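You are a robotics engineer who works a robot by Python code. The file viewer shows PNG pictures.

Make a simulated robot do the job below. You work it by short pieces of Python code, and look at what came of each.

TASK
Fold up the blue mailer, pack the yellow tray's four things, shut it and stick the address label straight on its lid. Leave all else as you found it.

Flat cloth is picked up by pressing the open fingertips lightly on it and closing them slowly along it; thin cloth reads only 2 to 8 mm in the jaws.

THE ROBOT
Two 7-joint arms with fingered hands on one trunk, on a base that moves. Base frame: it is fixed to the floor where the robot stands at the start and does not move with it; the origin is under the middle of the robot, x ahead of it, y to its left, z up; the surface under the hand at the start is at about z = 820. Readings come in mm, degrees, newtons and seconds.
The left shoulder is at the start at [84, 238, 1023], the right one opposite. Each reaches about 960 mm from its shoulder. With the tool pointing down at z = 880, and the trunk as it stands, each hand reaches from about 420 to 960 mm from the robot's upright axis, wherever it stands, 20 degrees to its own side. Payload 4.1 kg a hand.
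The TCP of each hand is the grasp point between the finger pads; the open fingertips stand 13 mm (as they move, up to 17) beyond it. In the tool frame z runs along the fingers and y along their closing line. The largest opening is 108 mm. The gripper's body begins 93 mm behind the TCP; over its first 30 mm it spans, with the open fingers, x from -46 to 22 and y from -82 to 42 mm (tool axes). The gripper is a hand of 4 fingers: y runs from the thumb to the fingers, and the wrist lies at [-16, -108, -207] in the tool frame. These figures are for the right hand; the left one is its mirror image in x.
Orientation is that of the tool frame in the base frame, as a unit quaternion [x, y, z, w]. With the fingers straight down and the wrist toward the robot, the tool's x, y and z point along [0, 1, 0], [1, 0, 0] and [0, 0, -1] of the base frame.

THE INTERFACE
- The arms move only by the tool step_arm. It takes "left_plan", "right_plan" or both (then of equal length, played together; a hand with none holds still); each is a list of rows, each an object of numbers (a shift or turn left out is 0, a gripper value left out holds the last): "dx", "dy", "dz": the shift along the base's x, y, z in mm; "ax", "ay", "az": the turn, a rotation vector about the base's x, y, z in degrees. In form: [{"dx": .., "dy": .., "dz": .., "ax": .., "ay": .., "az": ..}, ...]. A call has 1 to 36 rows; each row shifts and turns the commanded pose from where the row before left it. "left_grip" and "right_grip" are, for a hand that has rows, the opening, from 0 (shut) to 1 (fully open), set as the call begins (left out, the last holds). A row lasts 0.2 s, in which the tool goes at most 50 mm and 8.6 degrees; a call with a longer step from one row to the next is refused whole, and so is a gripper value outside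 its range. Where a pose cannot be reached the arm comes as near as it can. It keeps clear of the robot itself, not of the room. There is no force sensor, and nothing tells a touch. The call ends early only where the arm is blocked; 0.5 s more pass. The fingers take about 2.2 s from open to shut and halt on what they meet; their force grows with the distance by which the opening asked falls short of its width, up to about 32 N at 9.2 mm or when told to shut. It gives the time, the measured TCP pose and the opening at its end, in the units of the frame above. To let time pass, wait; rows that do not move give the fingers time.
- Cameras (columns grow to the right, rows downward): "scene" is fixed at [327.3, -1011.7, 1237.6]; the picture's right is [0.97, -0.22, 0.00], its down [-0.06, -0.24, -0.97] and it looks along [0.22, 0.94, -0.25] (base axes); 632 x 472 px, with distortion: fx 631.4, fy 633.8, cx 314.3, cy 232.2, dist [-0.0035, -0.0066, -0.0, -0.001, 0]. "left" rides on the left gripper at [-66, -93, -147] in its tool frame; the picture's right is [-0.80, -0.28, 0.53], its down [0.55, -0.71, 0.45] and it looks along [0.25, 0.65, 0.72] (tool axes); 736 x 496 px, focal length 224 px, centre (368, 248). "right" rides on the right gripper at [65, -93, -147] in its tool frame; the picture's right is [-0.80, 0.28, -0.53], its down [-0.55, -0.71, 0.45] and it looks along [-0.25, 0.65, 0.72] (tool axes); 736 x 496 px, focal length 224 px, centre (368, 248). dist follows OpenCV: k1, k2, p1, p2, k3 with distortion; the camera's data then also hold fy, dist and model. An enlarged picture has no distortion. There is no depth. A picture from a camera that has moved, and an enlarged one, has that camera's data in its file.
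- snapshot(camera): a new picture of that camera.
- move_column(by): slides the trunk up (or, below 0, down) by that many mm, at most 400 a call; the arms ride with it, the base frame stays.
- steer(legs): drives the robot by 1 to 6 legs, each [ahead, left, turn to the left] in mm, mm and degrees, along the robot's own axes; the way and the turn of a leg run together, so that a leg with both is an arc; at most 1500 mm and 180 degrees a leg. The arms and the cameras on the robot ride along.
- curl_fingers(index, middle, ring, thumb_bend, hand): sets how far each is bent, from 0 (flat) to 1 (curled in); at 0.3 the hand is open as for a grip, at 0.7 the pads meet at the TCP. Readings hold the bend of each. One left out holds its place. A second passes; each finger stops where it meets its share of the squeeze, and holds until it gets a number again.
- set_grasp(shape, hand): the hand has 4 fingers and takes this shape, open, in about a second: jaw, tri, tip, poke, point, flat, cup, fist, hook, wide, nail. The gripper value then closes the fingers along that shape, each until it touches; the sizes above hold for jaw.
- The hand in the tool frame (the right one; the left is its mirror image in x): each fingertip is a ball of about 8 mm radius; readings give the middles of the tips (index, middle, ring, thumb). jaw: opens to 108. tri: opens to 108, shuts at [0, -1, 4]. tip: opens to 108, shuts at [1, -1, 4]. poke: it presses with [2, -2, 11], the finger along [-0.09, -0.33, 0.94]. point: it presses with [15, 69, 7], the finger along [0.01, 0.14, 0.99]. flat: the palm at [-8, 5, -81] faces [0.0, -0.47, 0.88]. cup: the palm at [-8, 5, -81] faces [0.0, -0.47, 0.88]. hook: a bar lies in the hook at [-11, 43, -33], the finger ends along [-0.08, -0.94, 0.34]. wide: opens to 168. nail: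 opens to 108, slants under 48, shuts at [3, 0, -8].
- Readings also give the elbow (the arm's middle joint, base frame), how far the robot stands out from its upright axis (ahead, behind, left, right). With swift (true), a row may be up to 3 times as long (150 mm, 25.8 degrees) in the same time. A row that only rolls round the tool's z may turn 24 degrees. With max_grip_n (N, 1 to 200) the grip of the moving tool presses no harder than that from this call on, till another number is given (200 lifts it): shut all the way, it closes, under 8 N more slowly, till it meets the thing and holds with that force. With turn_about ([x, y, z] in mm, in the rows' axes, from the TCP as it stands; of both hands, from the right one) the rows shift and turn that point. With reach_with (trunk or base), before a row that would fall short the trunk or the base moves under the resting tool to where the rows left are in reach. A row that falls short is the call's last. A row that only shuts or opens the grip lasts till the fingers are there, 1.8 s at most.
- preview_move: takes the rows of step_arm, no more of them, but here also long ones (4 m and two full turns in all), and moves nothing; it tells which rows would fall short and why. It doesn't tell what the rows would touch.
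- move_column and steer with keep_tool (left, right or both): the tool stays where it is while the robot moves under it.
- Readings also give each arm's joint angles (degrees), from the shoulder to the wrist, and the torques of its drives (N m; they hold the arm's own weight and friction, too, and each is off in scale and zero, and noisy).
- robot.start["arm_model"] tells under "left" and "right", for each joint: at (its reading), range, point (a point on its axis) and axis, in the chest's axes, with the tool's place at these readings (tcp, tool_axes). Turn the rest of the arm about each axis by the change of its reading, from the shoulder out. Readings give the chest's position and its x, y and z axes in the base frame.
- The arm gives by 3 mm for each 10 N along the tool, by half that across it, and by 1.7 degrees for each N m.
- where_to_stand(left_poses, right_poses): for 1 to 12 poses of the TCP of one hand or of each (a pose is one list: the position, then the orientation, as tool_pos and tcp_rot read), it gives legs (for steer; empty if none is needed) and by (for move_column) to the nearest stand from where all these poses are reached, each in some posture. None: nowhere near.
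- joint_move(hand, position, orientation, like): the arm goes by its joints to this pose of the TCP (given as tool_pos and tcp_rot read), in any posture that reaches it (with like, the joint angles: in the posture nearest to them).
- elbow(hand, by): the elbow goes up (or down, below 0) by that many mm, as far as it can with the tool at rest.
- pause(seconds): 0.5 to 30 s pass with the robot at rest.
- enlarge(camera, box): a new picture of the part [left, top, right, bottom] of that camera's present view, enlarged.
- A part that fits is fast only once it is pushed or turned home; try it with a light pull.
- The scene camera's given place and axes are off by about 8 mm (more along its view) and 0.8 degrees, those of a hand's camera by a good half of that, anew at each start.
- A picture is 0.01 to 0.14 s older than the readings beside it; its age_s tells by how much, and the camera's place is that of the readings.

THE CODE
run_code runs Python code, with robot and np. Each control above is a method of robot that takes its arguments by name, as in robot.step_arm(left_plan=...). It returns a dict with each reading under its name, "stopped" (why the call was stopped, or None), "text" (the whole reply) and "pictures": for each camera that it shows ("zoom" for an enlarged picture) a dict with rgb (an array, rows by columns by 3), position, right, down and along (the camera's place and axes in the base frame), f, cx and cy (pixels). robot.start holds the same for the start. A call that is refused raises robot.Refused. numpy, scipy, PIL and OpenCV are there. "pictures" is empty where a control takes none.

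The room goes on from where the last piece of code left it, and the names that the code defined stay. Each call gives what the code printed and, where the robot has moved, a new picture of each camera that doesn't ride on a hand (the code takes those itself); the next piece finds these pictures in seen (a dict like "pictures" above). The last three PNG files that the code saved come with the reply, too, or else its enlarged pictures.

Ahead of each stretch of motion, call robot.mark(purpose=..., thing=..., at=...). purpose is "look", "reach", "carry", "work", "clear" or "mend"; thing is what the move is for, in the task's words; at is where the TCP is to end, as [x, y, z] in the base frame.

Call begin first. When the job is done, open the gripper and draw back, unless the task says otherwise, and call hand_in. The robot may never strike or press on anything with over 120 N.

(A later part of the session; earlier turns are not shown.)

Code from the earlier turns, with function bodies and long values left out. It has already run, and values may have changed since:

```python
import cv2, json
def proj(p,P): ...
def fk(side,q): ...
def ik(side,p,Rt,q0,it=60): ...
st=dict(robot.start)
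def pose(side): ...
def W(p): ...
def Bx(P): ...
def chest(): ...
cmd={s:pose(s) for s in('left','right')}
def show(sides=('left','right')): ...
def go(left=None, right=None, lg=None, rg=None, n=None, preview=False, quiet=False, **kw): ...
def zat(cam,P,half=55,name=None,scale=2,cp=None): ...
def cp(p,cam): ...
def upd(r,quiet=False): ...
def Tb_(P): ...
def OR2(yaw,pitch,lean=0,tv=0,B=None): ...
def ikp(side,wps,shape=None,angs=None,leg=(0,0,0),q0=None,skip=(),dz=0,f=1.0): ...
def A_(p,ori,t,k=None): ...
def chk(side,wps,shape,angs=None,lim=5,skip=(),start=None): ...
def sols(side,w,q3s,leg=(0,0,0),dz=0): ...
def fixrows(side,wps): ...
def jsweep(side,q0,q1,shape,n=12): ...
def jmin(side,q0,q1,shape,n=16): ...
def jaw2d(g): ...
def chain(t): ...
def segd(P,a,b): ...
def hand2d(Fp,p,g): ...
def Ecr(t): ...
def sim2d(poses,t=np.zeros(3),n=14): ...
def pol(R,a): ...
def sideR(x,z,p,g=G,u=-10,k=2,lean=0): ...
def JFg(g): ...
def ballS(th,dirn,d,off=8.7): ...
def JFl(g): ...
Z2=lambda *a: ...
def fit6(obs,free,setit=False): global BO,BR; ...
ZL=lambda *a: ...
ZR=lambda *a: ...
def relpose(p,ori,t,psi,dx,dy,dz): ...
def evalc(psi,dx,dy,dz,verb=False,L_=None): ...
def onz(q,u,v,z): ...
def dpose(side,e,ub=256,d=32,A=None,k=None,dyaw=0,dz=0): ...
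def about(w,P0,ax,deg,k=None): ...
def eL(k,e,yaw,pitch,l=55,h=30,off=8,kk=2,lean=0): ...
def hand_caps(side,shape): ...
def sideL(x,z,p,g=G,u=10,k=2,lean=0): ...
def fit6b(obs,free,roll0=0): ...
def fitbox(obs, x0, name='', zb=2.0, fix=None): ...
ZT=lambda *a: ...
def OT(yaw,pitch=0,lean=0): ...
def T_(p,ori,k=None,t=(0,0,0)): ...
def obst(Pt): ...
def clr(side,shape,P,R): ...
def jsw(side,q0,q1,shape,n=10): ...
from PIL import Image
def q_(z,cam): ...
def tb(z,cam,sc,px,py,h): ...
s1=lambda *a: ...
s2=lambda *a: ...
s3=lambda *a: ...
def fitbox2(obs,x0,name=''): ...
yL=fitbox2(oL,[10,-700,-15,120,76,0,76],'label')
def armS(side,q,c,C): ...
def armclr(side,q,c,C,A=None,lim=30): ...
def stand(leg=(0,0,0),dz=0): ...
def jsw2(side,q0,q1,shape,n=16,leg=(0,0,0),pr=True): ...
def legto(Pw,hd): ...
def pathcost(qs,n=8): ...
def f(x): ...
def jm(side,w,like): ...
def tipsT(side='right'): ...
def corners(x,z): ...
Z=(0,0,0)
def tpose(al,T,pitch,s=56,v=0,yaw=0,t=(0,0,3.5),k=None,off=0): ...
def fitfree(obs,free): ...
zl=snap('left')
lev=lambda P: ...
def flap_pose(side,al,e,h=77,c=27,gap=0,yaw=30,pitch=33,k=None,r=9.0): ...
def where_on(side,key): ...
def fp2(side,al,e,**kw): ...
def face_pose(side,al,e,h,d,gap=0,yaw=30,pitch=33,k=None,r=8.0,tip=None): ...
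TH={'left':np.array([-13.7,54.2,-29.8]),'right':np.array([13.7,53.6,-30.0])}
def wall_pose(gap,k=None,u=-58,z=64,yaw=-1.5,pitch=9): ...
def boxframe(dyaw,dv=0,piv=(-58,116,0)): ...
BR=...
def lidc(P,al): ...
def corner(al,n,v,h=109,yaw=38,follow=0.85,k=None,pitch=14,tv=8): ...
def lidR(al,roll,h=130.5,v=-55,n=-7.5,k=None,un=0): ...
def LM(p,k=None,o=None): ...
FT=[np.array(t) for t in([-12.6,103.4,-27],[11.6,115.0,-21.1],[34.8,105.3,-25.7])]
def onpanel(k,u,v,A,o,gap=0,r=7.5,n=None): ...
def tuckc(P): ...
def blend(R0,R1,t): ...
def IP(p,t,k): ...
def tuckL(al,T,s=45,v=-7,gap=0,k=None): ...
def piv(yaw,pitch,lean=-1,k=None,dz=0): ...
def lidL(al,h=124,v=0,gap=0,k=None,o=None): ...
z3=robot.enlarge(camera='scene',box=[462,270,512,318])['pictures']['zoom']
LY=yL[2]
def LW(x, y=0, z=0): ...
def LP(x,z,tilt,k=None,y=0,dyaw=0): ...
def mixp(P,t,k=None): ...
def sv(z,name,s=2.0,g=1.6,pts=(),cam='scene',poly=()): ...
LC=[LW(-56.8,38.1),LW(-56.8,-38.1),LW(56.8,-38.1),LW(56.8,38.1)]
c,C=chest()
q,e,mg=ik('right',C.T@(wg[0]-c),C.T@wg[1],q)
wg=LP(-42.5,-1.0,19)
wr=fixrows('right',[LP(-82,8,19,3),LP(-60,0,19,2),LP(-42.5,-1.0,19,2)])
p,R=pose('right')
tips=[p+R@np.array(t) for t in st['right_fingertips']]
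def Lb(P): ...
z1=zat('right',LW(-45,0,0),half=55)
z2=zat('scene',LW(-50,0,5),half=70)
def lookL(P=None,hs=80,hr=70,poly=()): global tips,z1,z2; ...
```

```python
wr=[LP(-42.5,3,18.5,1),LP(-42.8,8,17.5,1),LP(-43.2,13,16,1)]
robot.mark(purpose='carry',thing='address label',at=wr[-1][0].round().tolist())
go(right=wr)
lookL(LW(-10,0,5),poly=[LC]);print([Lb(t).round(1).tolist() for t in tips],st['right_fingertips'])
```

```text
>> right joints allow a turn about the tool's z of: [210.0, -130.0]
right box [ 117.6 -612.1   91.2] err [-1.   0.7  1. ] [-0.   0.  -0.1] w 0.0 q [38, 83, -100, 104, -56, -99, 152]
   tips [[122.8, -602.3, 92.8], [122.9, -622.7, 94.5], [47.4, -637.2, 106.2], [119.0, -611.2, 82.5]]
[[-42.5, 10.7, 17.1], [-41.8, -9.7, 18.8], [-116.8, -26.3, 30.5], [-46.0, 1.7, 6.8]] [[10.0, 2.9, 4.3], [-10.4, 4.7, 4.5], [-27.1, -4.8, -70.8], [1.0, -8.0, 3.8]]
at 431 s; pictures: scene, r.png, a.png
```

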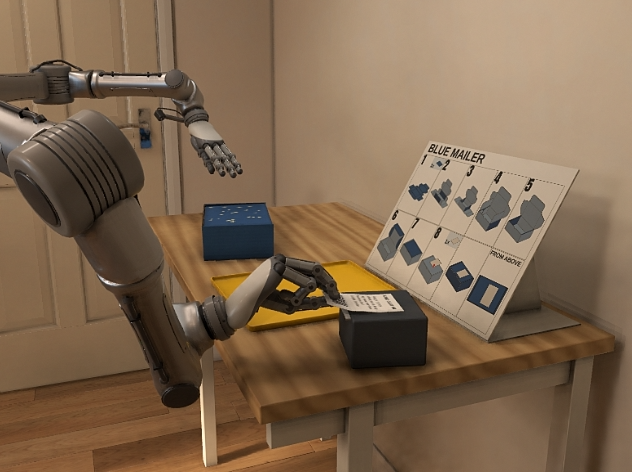

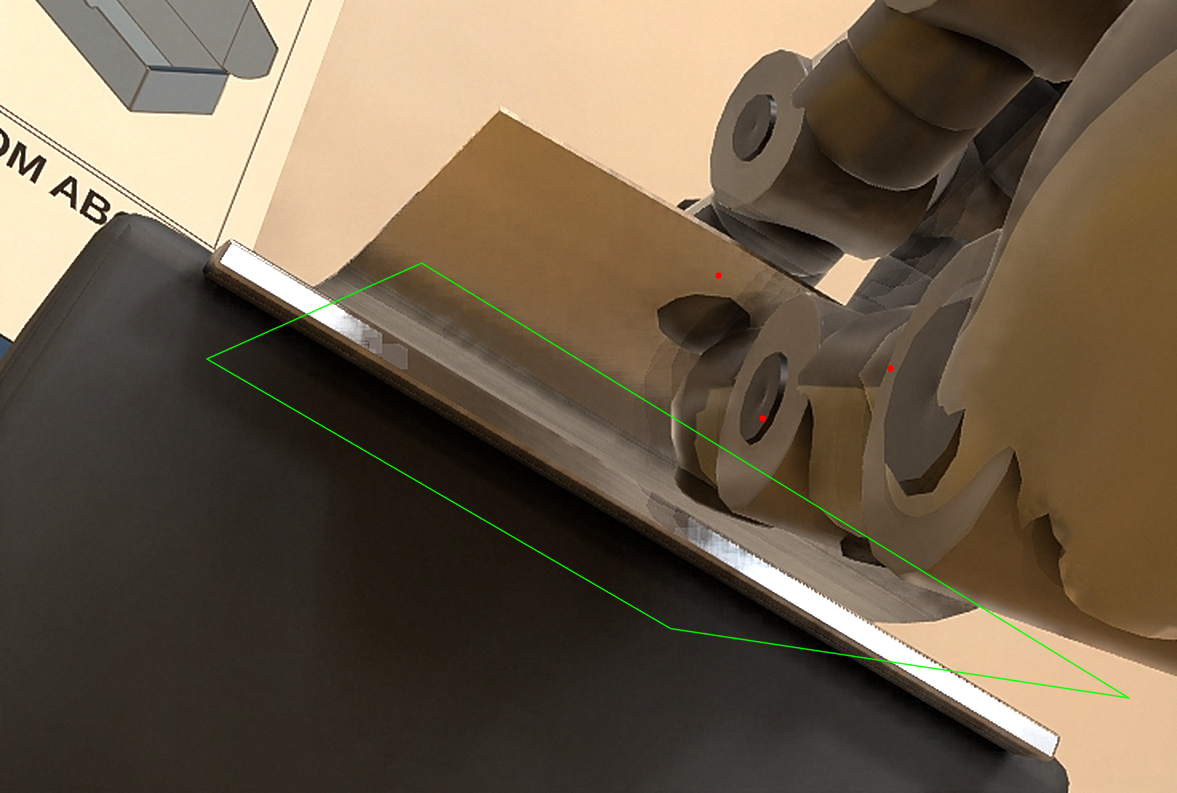

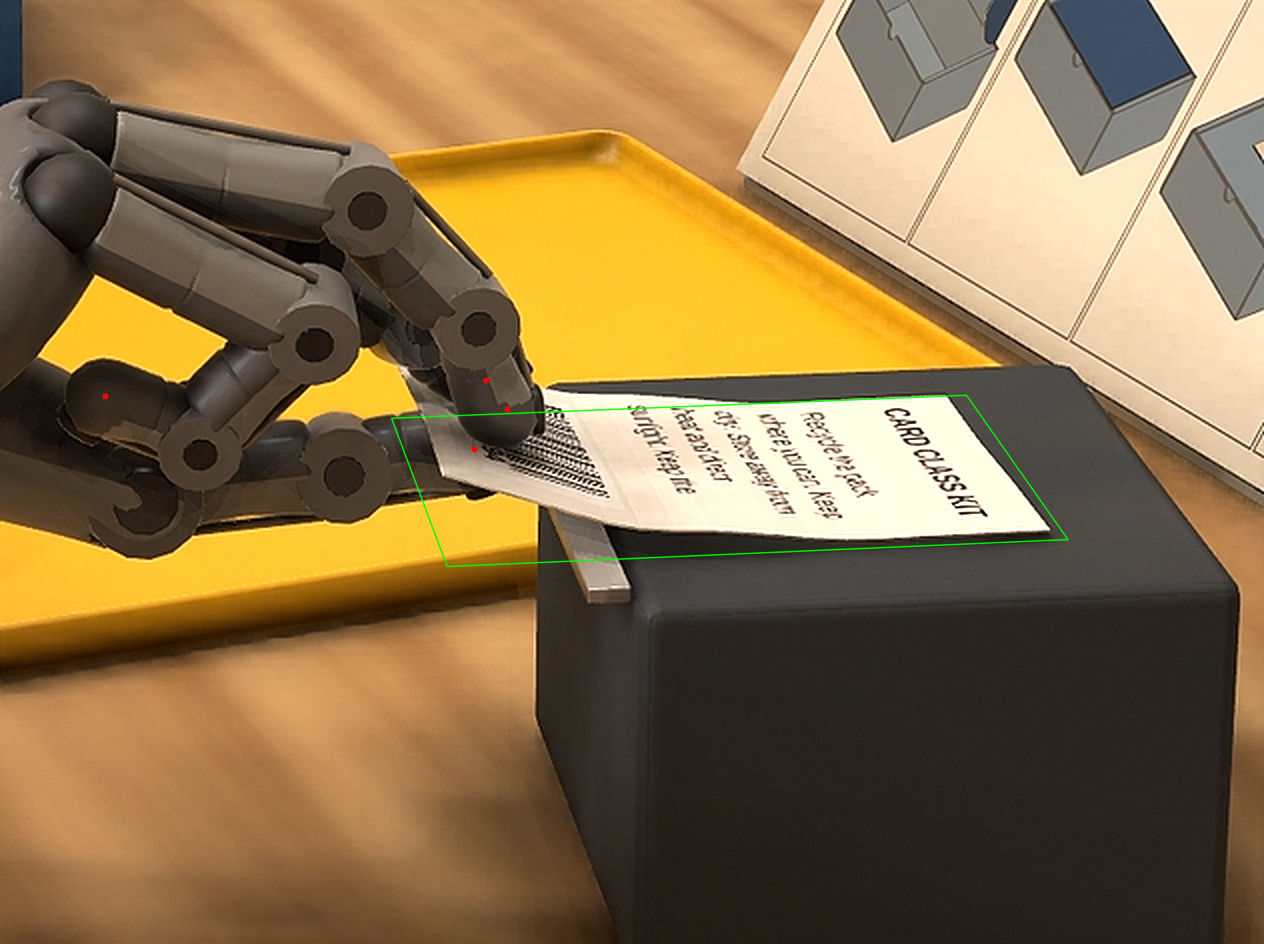

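```python
wr=[LP(-45,26,15,1),LP(-48,48,15,1),LP(-54,75,15,1)]
robot.mark(purpose='carry',thing='address label',at=wr[-1][0].round().tolist())
go(right=wr)
lookL(LW(-10,0,45),hs=95,hr=100);print([Lb(t).round(1).tolist() for t in tips],st['right_fingertips'])
```

```text
>> right joints allow a turn about the tool's z of: [280.0, -120.0]
right box [ 107.1 -612.3  153.9] err [-0.6  0.3  1.8] [-0.2  0.2 -0. ] w 0.0 q [42, 91, -101, 113, -56, -98, 148]
   tips [[111.8, -603.1, 156.5], [112.4, -622.8, 157.3], [36.8, -637.3, 168.0], [108.7, -611.3, 145.2]]
[[-53.4, 9.6, 80.8], [-52.3, -10.1, 81.6], [-127.4, -26.7, 92.3], [-56.3, 1.2, 69.5]] [[9.3, 3.7, 3.6], [-10.4, 4.7, 4.5], [-27.1, -4.8, -70.8], [1.0, -8.0, 3.8]]
at 433 s; pictures: scene, r.png, a.png
```

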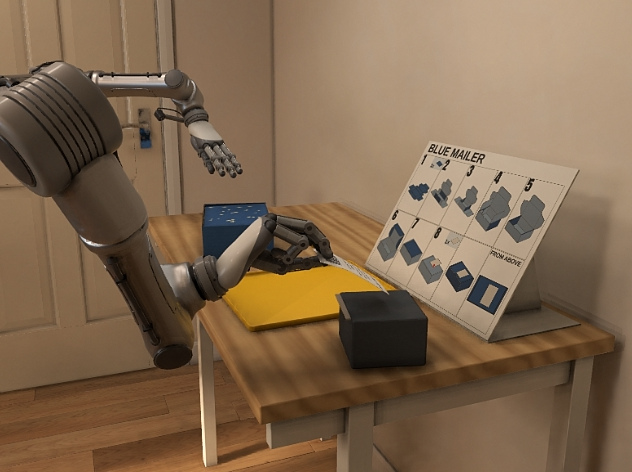

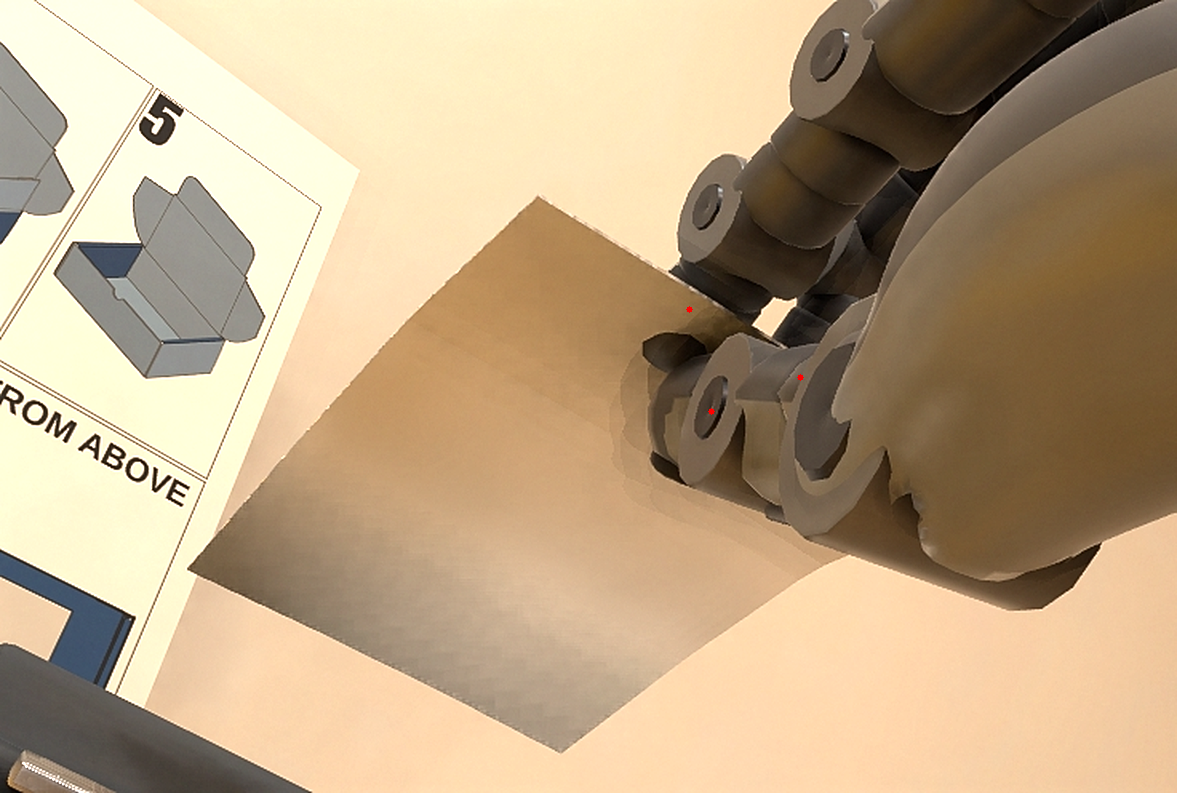

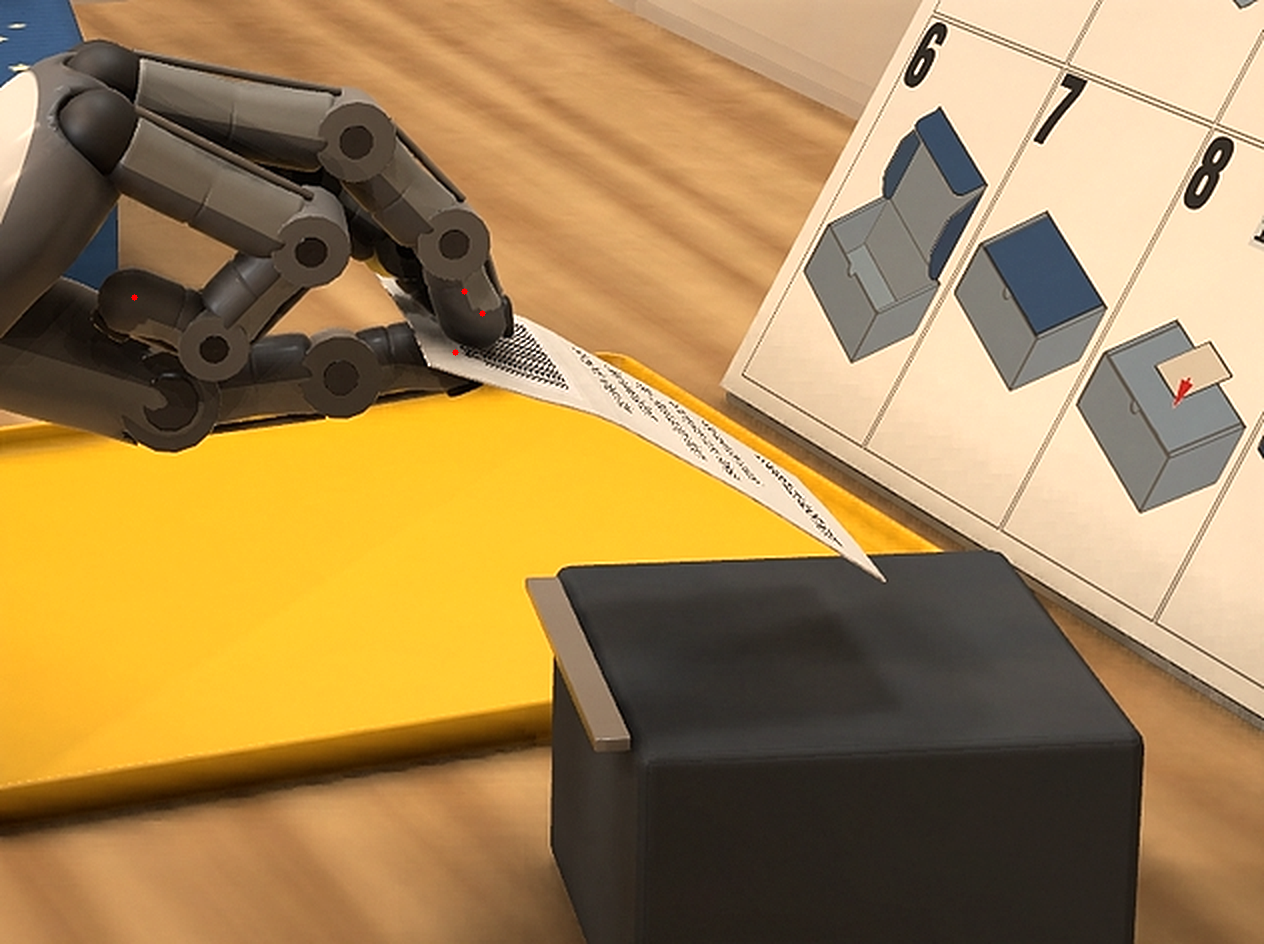

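```python
def ray(z,cam,s,x,y):
    q=cp(z,cam);d=q['right']*(x/s-q['cx'])/q['f']+q['down']*(y/s-q['cy'])/q['f']+q['along'];return q['position'],d/np.linalg.norm(d)
def tri2(*rs):
    A=sum(np.eye(3)-np.outer(d,d) for o,d in rs);b=sum((np.eye(3)-np.outer(d,d))@o for o,d in rs);P=np.linalg.solve(A,b)
    return P,max(np.linalg.norm(np.cross(P-o,d)) for o,d in rs)
p,R=pose('right');CT={}
for n,a,b_ in(('NL',(538,196),(379,279)),('FL',(188,568),(793,478)),('FR',(561,751),(886,581))):
    P,e=tri2(ray(z1,'right',1.6,*a),ray(z2,'scene',2,*b_));CT[n]=R.T@(P-p);print(n,Lb(P).round(1),CT[n].round(1),round(e,1))
o,d=ray(z2,'scene',2,428,366)
NLp=p+R@CT['NL']
ts=np.linspace(250,500,2501);k=[t for t in ts if abs(np.linalg.norm(o+t*d-NLp)-76)<0.06];print([(Lb(o+t*d).round(1),(R.T@(o+t*d-p)).round(1)) for t in k[:1]])
print(np.linalg.norm(CT['FL']-CT['FR']),np.linalg.norm(CT['FL']-CT['NL']),Lb(p))
```

```text
NL [-68.7  37.9  76.5] [ 37.6  -4.4 -10.1] 0.6
FL [28.3 40.8 23.9] [ 40.8 -29.6  97.3] 0.2
FR [ 32.2 -34.1  26. ] [-34.1 -26.8 100.6] 0.1
[]
75.06255680582335 110.33539298790988 [-57.84738567   0.27500433  78.19305614]
at 433 s; pictures: none, as the robot has not moved
```

```python
FEt=(CT['FL']+CT['FR'])/2
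def PL(far,tilt=15,yaw=-2.0,k=None):   # far-edge middle of the hanging label at box point 'far'
    return A_(far,(yaw,90-tilt,0),FEt,k)
wh=PL((57.8,-20,95));print(Bx(wh[0]),[Bx(wh[0]+wh[1]@CT[k]).round(1).tolist() for k in CT])
p0,R0=cmd['right']
fr=[0.025,0.075,0.145,0.215,0.285,0.355,0.425,0.495,0.565,0.635,0.705,0.775,0.84,0.90,0.95,0.985,1.0]
wr=[(p0+t*(wh[0]-p0)+np.array([0,0,14*np.sin(np.pi*t)**0.7 if t<1 else 0]),blend(R0,wh[1],t),1) for t in fr]
print(np.linalg.norm(wh[0]-p0),max(np.linalg.norm(b_[0]-a[0]) for a,b_ in zip(wr[:-1],wr[1:])))
q=np.array(st['right_joint angles']);c,C=chest()
for w in wr[1::3]+wr[-1:]:
    q,e,mg=ik('right',C.T@(w[0]-c),C.T@w[1],q);print(Tb_(w[0]).round().astype(int),q.round().astype(int),round(e,1),round(mg),armclr('right',q,c,C,lim=50),Tb_(c+C@fk('right',q)[2][3]).round())
wlow=A_((-42,-23,101),(-2,70,0),Z)
r=go(right=wr+[wlow+(3,)],preview=True)
```

```text
[-30.54336597 -20.26442945 147.8536177 ] [[-40.1, 17.7, 146.2], [57.2, 17.5, 94.1], [58.4, -57.5, 95.9]]
608.2300740298773 42.64994033121619
[ -55 -646  157] [ -9  65 -24 114 -71 -66 122] 0.0 30  [-522. -822.  169.]
[ -56 -518  163] [ -4  33 -18 118 -79 -52  93] 0.0 26 wrist/table:42 [-525. -677.   15.]
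[ -56 -390  164] [  7  21 -31 114 -84 -61  82] 0.0 30 wrist/table:41 [-473. -585.  -16.]
[ -56 -262  161] [ 17  10 -43 102 -89 -72  79] 0.0 33 wrist/table:39 [-419. -494.  -14.]
[ -56 -144  154] [ 28  -1 -50  84 -90 -81  82] 0.0 22 wrist/table:36 [-381. -403.   12.]
[-56 -83 148] [ 34  -7 -53  72 -88 -86  86] 0.0 16 wrist/table:33 [-366. -354.   35.]
[-56 -83 148] [ 34  -7 -53  72 -88 -86  86] 0.0 16 wrist/table:33 [-366. -354.   35.]
every row is in reach
right fingertips at the last pose, as now bent (base frame): [[428.0, 449.0, 925.0], [426.0, 430.0, 926.0], [351.0, 421.0, 942.0], [422.0, 441.0, 914.0]]
at 433 s; pictures: scene
```

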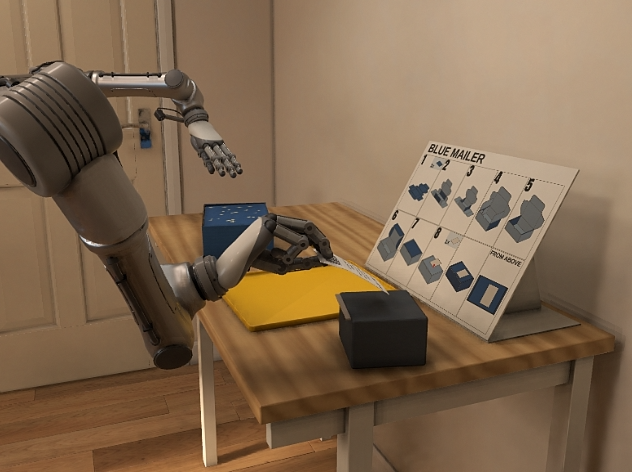

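```python
for w,n in((wh,'hover'),(wlow,'low'),(A_((-42,-23,101),(-2,75,0),Z),'low15'),(A_((-100,-23,110),(-2,68,0),Z),'out')):
    for s in sols('right',w,[-90,-80,-70,-60,-50,-40]):
        if s[0][4]<0: print(n,s,armclr('right',np.array(s[0],float),c,C,lim=70))
```

```text
hover ([61, 5, -90, 77, -45, -118, 99], -3, [-239, -366, 151]) wrist/table:38
hover ([53, 3, -80, 75, -57, -110, 93], 5, [-266, -371, 113]) wrist/table:36
hover ([46, 0, -70, 74, -69, -102, 89], 13, [-299, -370, 79]) wrist/table:38
hover ([39, -3, -60, 73, -80, -93, 87], 20, [-337, -363, 50]) wrist/table:30
hover ([32, -8, -50, 72, -92, -83, 86], 15, [-380, -348, 29]) wrist/table:28
hover ([25, -14, -40, 72, -104, -73, 87], 9, [-424, -327, 18]) wrist/table:29
low ([57, 3, -90, 75, -44, -117, 101], -2, [-258, -365, 125]) fore/table:45
low ([49, 1, -80, 73, -56, -110, 95], 5, [-288, -371, 89]) elbow/table:44
low ([42, -1, -70, 72, -68, -101, 91], 14, [-323, -369, 59]) wrist/table:41
low ([34, -5, -60, 71, -80, -92, 89], 18, [-363, -361, 34]) wrist/table:43
low ([27, -10, -50, 71, -92, -83, 88], 13, [-406, -347, 17]) wrist/table:44
low ([21, -16, -40, 71, -104, -73, 90], 7, [-451, -326, 9]) wrist/table:43
low15 ([55, 3, -90, 71, -49, -116, 102], -1, [-265, -365, 117]) elbow/tray:69 cam/table:29
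low15 ([48, 1, -80, 70, -62, -109, 97], 6, [-293, -370, 84]) cam/table:37
low15 ([41, -2, -70, 69, -74, -100, 94], 15, [-326, -370, 56]) wrist/table:40
low15 ([34, -5, -60, 68, -85, -92, 92], 18, [-364, -363, 33]) cam/table:33
low15 ([28, -9, -50, 68, -97, -83, 92], 14, [-404, -350, 17]) wrist/table:31
low15 ([21, -15, -40, 68, -109, -74, 94], 8, [-445, -331, 9]) cam/table:33
out ([46, -2, -80, 78, -60, -114, 89], 1, [-310, -355, 75]) 
out ([37, -5, -70, 77, -73, -104, 85], 11, [-354, -354, 42]) 
out ([28, -10, -60, 76, -86, -93, 83], 13, [-406, -345, 18]) 
out ([19, -16, -50, 76, -99, -81, 83], 7, [-462, -328, 5]) 
out ([10, -23, -40, 76, -114, -69, 87], 0, [-520, -301, 7])
at 433 s; pictures: none, as the robot has not moved
```

```python
robot.mark(purpose='carry',thing='address label',at=wh[0].round().tolist())
go(right=wr)
TG=[W((u,v,77.5)) for u,v in((-55.8,18),(-55.8,-58),(57.8,-58),(57.8,18))]
def lookP():
    global z1,z2,z3,tips,zl
    p,R=pose('right');tips=[p+R@np.array(t) for t in st['right_fingertips']]
    z1=zat('right',W((10,-20,100)),half=105);sv(z1,'r.png',1.6,1.5,[p+R@CT[k] for k in CT],'right',[TG])
    z2=zat('scene',W((0,-20,100)),half=85);sv(z2,'a.png',2.0,1.4,[p+R@CT[k] for k in CT],'scene',[TG])
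    z3=zat('left',W((0,-20,100)),half=120);sv(z3,'l.png',1.6,1.4,[p+R@CT[k] for k in CT],'left',[TG])
lookP()
```

```text
>> right joints allow a turn about the tool's z of: [30.0, -270.0]
right box [-30.6 -19.2 148.9] err [-0.  1.  1.] [-0.  -0.2 -0.3] w 0.0 q [42, -1, -66, 74, -75, -98, 87]
   tips [[-25.2, -10.0, 151.3], [-25.5, -29.8, 152.3], [-101.3, -43.5, 162.4], [-28.9, -18.3, 140.2]]
at 436 s; pictures: scene, r.png, a.png, l.png
```

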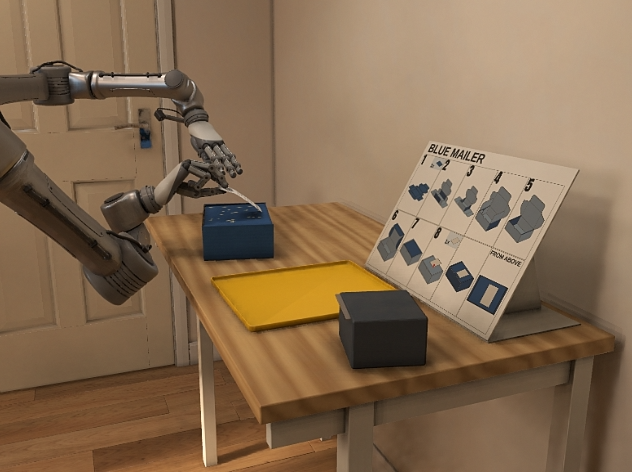

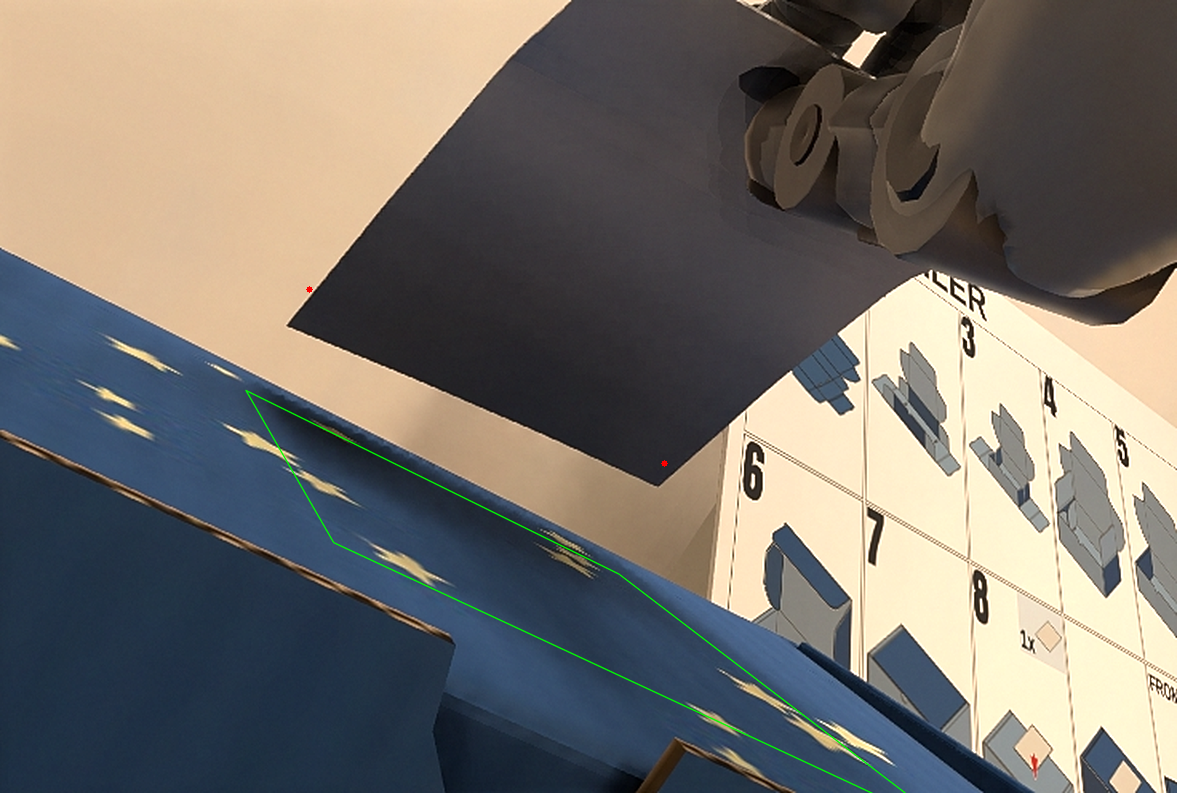

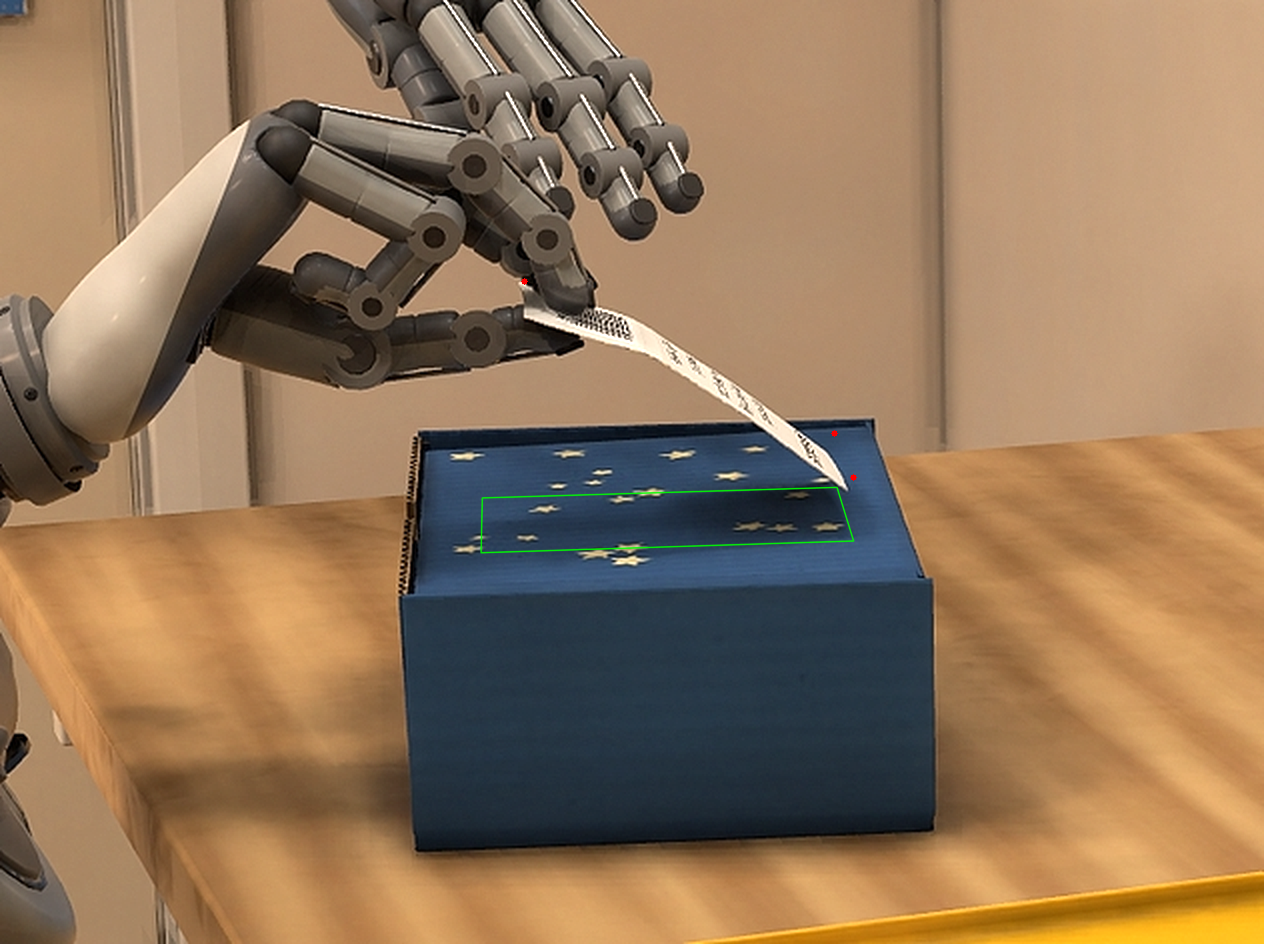

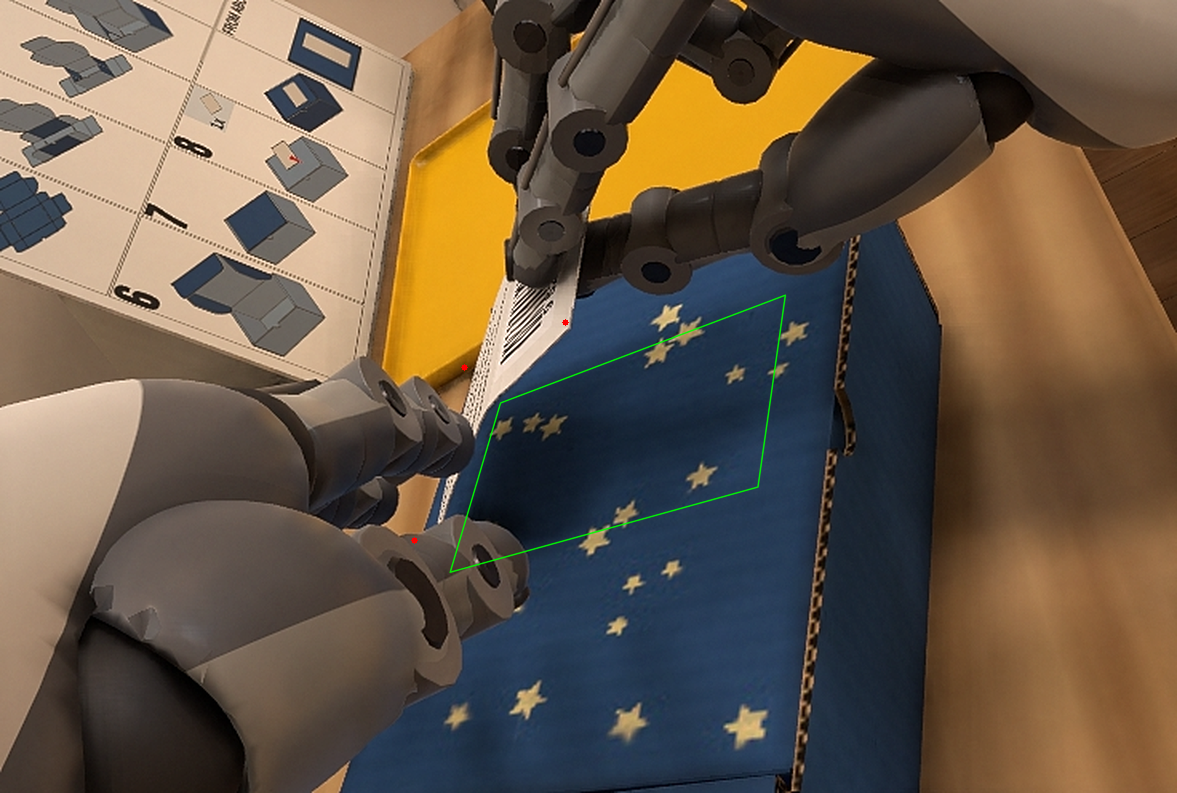

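```python
z4=zat('scene',W((5,-20,118)),half=48);sv(z4,'a.png',2.0,1.1,[],'scene',[])
z5=zat('right',W((5,-15,120)),half=110);sv(z5,'r.png',1.6,1.5,[],'right',[])
```

```text
at 436 s; pictures: a.png, r.png
```

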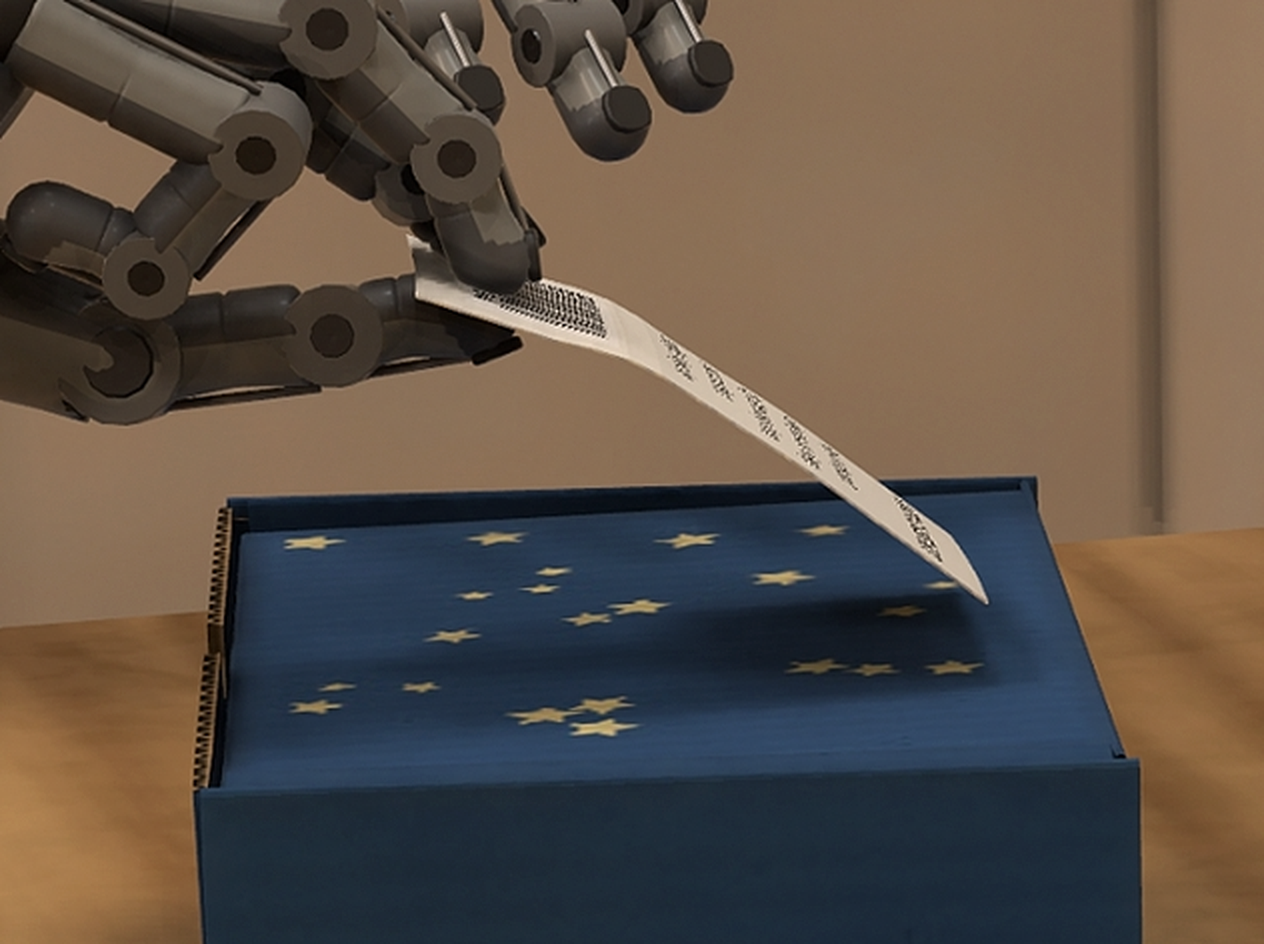

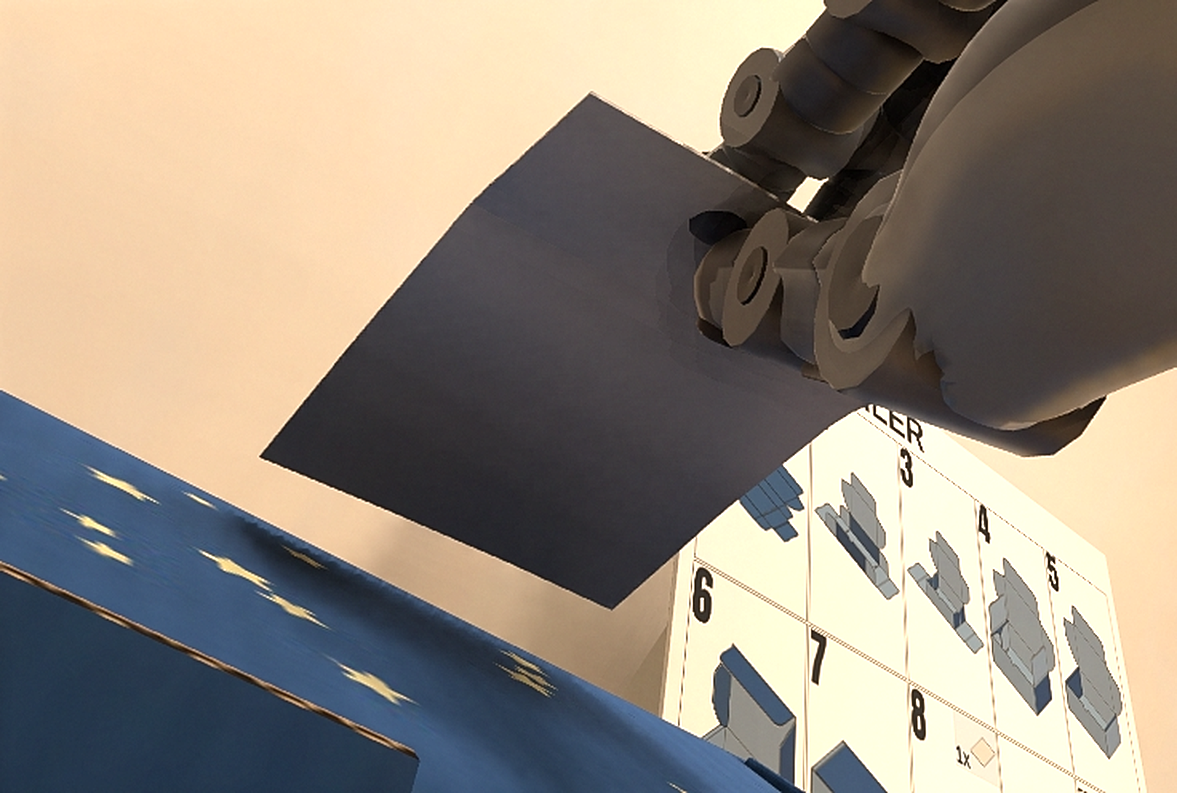

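```python
p,R=pose('right');CB={}
for n,rs in dict(NL=[ray(z5,'right',1.6,591,92),ray(z4,'scene',2,407,238),ray(z3,'left',1.6,570,328)],
 FL=[ray(z5,'right',1.6,260,457),ray(z4,'scene',2,955,543)],FR=[ray(z5,'right',1.6,612,609),ray(z4,'scene',2,988,604)],
 NR=[ray(z4,'scene',2,416,298),ray(z3,'left',1.6,587,212)]).items():
    P,e=tri2(*rs);CB[n]=Bx(P);print(n,CB[n].round(1),round(e,1))
print(np.linalg.norm(CB['FL']-CB['FR']),np.linalg.norm(CB['NL']-CB['NR']))
ang=lambda a,b:np.degrees(np.arctan2(*(CB[b]-CB[a])[1::-1]))
print('left edge',ang('NL','FL'),'right edge',ang('NR','FR'),'far',ang('FR','FL')-90,'near',ang('NR','NL')-90)
# lid surface height and box edges as the cameras see them
for n,rs in dict(starA=[ray(z5,'right',1.6,378,686),ray(z4,'scene',2,454,636),ray(z3,'left',1.6,701,475)],starB=[ray(z5,'right',1.6,121,484),ray(z4,'scene',2,783,578)],
  starC=[ray(z4,'scene',2,313,543),ray(z3,'left',1.6,745,725)],starD=[ray(z4,'scene',2,315,707),ray(z3,'left',1.6,793,333)],starE=[ray(z4,'scene',2,954,667),ray(z3,'left',1.6,503,428)]).items():
    P,e=tri2(*rs);print(n,Bx(P).round(1),round(e,1))
for n,(x,y) in dict(FRt=(194,791),BRt=(1139,760),FLt=(228,498),BLt=(1038,477)).items():
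    o,d=ray(z4,'scene',2,x,y);t=(820.5+79-o[2])/d[2];print(n,Bx(o+t*d).round(1))
```

```text
NL [-41.3  19.7 146.4] 0.6
FL [55.6 18.  88.3] 0.6
FR [ 56.5 -57.2  93.2] 0.1
NR [-38.2 -24.2 145. ] 2.4
75.33742299512512 44.10541880068929
left edge -1.0231594102126145 right edge -19.177468062564444 far 0.6640303770381735 near 4.03681917927203
starA [-35.3   5.   75.9] 0.7
starB [25.  37.3 78. ] 0.1
starC [-61.   92.4  75.3] 0.4
starD [-59.5 -42.1  75.1] 0.4
starE [ 51.2 -42.2  78.5] 0.1
FRt [ -78.9 -116.7   79. ]
BRt [  77.4 -116.7   79. ]
FLt [-77.5 117.5  79. ]
BLt [ 78.  116.1  79. ]
at 436 s; pictures: none, as the robot has not moved
```

```python
def onv(z,cam,s,x,y,v):
    o,d=ray(z,cam,s,x,y);ob=Bx(o);db=BR.T@d;return ob+db*(v-ob[1])/db[1]
print(onv(z4,'scene',2,407,238,19.7),onv(z4,'scene',2,416,298,-55.5))
print('right edge profile');
for xy in((416,298),(520,331),(631,362),(730,424),(830,492),(988,604)): print(onv(z4,'scene',2,*xy,-56.5).round(1))
print('left edge profile')
for xy in((540,279),(607,298),(700,362),(800,428),(900,497),(955,543)): print(onv(z4,'scene',2,*xy,19).round(1))
print('thumb underside')
for xy in((520,347),(477,364),(333,387),(120,424)): print(onv(z4,'scene',2,*xy,-26).round(1))
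print(Bx(p),[Bx(t).round(1) for t in tips])
```

```text
[-41.38267961  19.7        146.23010867] [-39.96902268 -55.5        149.25998373]
right edge profile
[-40.  -56.5 149.4]
[-22.6 -56.5 143.3]
[ -3.9 -56.5 137.4]
[ 12.7 -56.5 126.1]
[ 29.6 -56.5 113.7]
[ 56.5 -56.5  93. ]
left edge profile
[-18.   19.  138.3]
[ -6.1  19.  134.5]
[ 10.2  19.  122.4]
[ 28.   19.  109.7]
[45.8 19.  96.4]
[55.7 19.  87.5]
thumb underside
[-22.4 -26.  134.6]
[-29.9 -26.  131.8]
[-54.9 -26.  128.4]
[-91.7 -26.  122.8]
[-30.58730349 -19.21643265 148.9       ] [array([-25.2, -10. , 151.3]), array([-25.5, -29.8, 152.3]), array([-101.3,  -43.5,  162.4]), array([-28.9, -18.3, 140.2])]
at 436 s; pictures: none, as the robot has not moved
```

```python
def RP(u,z,tilt=15,k=None,v=-22.3,yaw=-2.5,tv=2.8):
    w=(W((u,v,z-1)),OR2(yaw,90-tilt,0,tv));return w if k is None else w+(k,)
wr=[RP(-29.3,143,k=2),RP(-29.0,136.8,k=2),RP(-35.4,124.3,k=2),RP(-39.3,114.3,k=1),RP(-41.3,107.3,15.5,k=1),RP(-42.3,102,16.5,k=1)]
oQ=(-62,3,0)
wl=[LM((20,66,150),5,(-61,2.5,0)),LM((44,40,118),4,oQ)]
chk('left',wl,'flat',lim=15)
print([Bx(wl[-1][0]+wl[-1][1]@t).round().tolist() for t in FT+[TH['left']]])
q=ikp('left',[wl[-1],LM((42,-20,84),None,oQ)])
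r=go(left=wl,right=wr,preview=True)
```

```text
0 [-45 160 124] wr 628 
1 [-20 135  91] wr 641 
[[17.0, 39.0, 123.0], [44.0, 40.0, 118.0], [60.0, 60.0, 122.0], [-7.0, 82.0, 124.0]]
[-20 135  91] [ 60  48 -44  79 102 -75 -50] e 0.0 mg 40 elbT [-361.  254.  266.] 
[-22  75  57] [ 57  45 -45  87  96 -70 -43] e 0.0 mg 45 elbT [-363.  244.  236.] 
every row is in reach
left fingertips at the last pose, as now bent (base frame): [[484.0, 498.0, 943.0], [511.0, 497.0, 938.0], [529.0, 516.0, 943.0], [463.0, 543.0, 945.0]]
right fingertips at the last pose, as now bent (base frame): [[427.0, 450.0, 925.0], [426.0, 430.0, 926.0], [350.0, 421.0, 937.0], [422.0, 442.0, 914.0]]
at 436 s; pictures: scene
```

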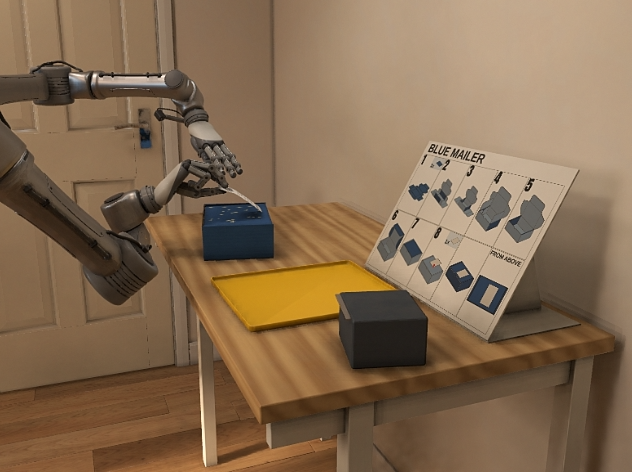

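```python
robot.mark(purpose='carry',thing='address label',at=wr[-1][0].round().tolist())
go(right=wr[:1])
z4=zat('scene',W((5,-20,112)),half=48);sv(z4,'a.png',2.0,1.1,[],'scene',[TG])
z5=zat('right',W((5,-15,115)),half=110);sv(z5,'r.png',1.6,1.5,[],'right',[TG])
```

```text
>> right joints allow a turn about the tool's z of: [30.0, -280.0]
right box [-29.8 -21.4 143.2] err [-0.5  0.9  1.2] [ 0.1 -0.1  0.2] w 0.0 q [42, -2, -65, 73, -75, -99, 90]
   tips [[-24.5, -12.3, 146.1], [-24.7, -32.1, 146.0], [-100.5, -46.3, 155.5], [-28.2, -20.0, 134.6]]
at 438 s; pictures: scene, a.png, r.png
```

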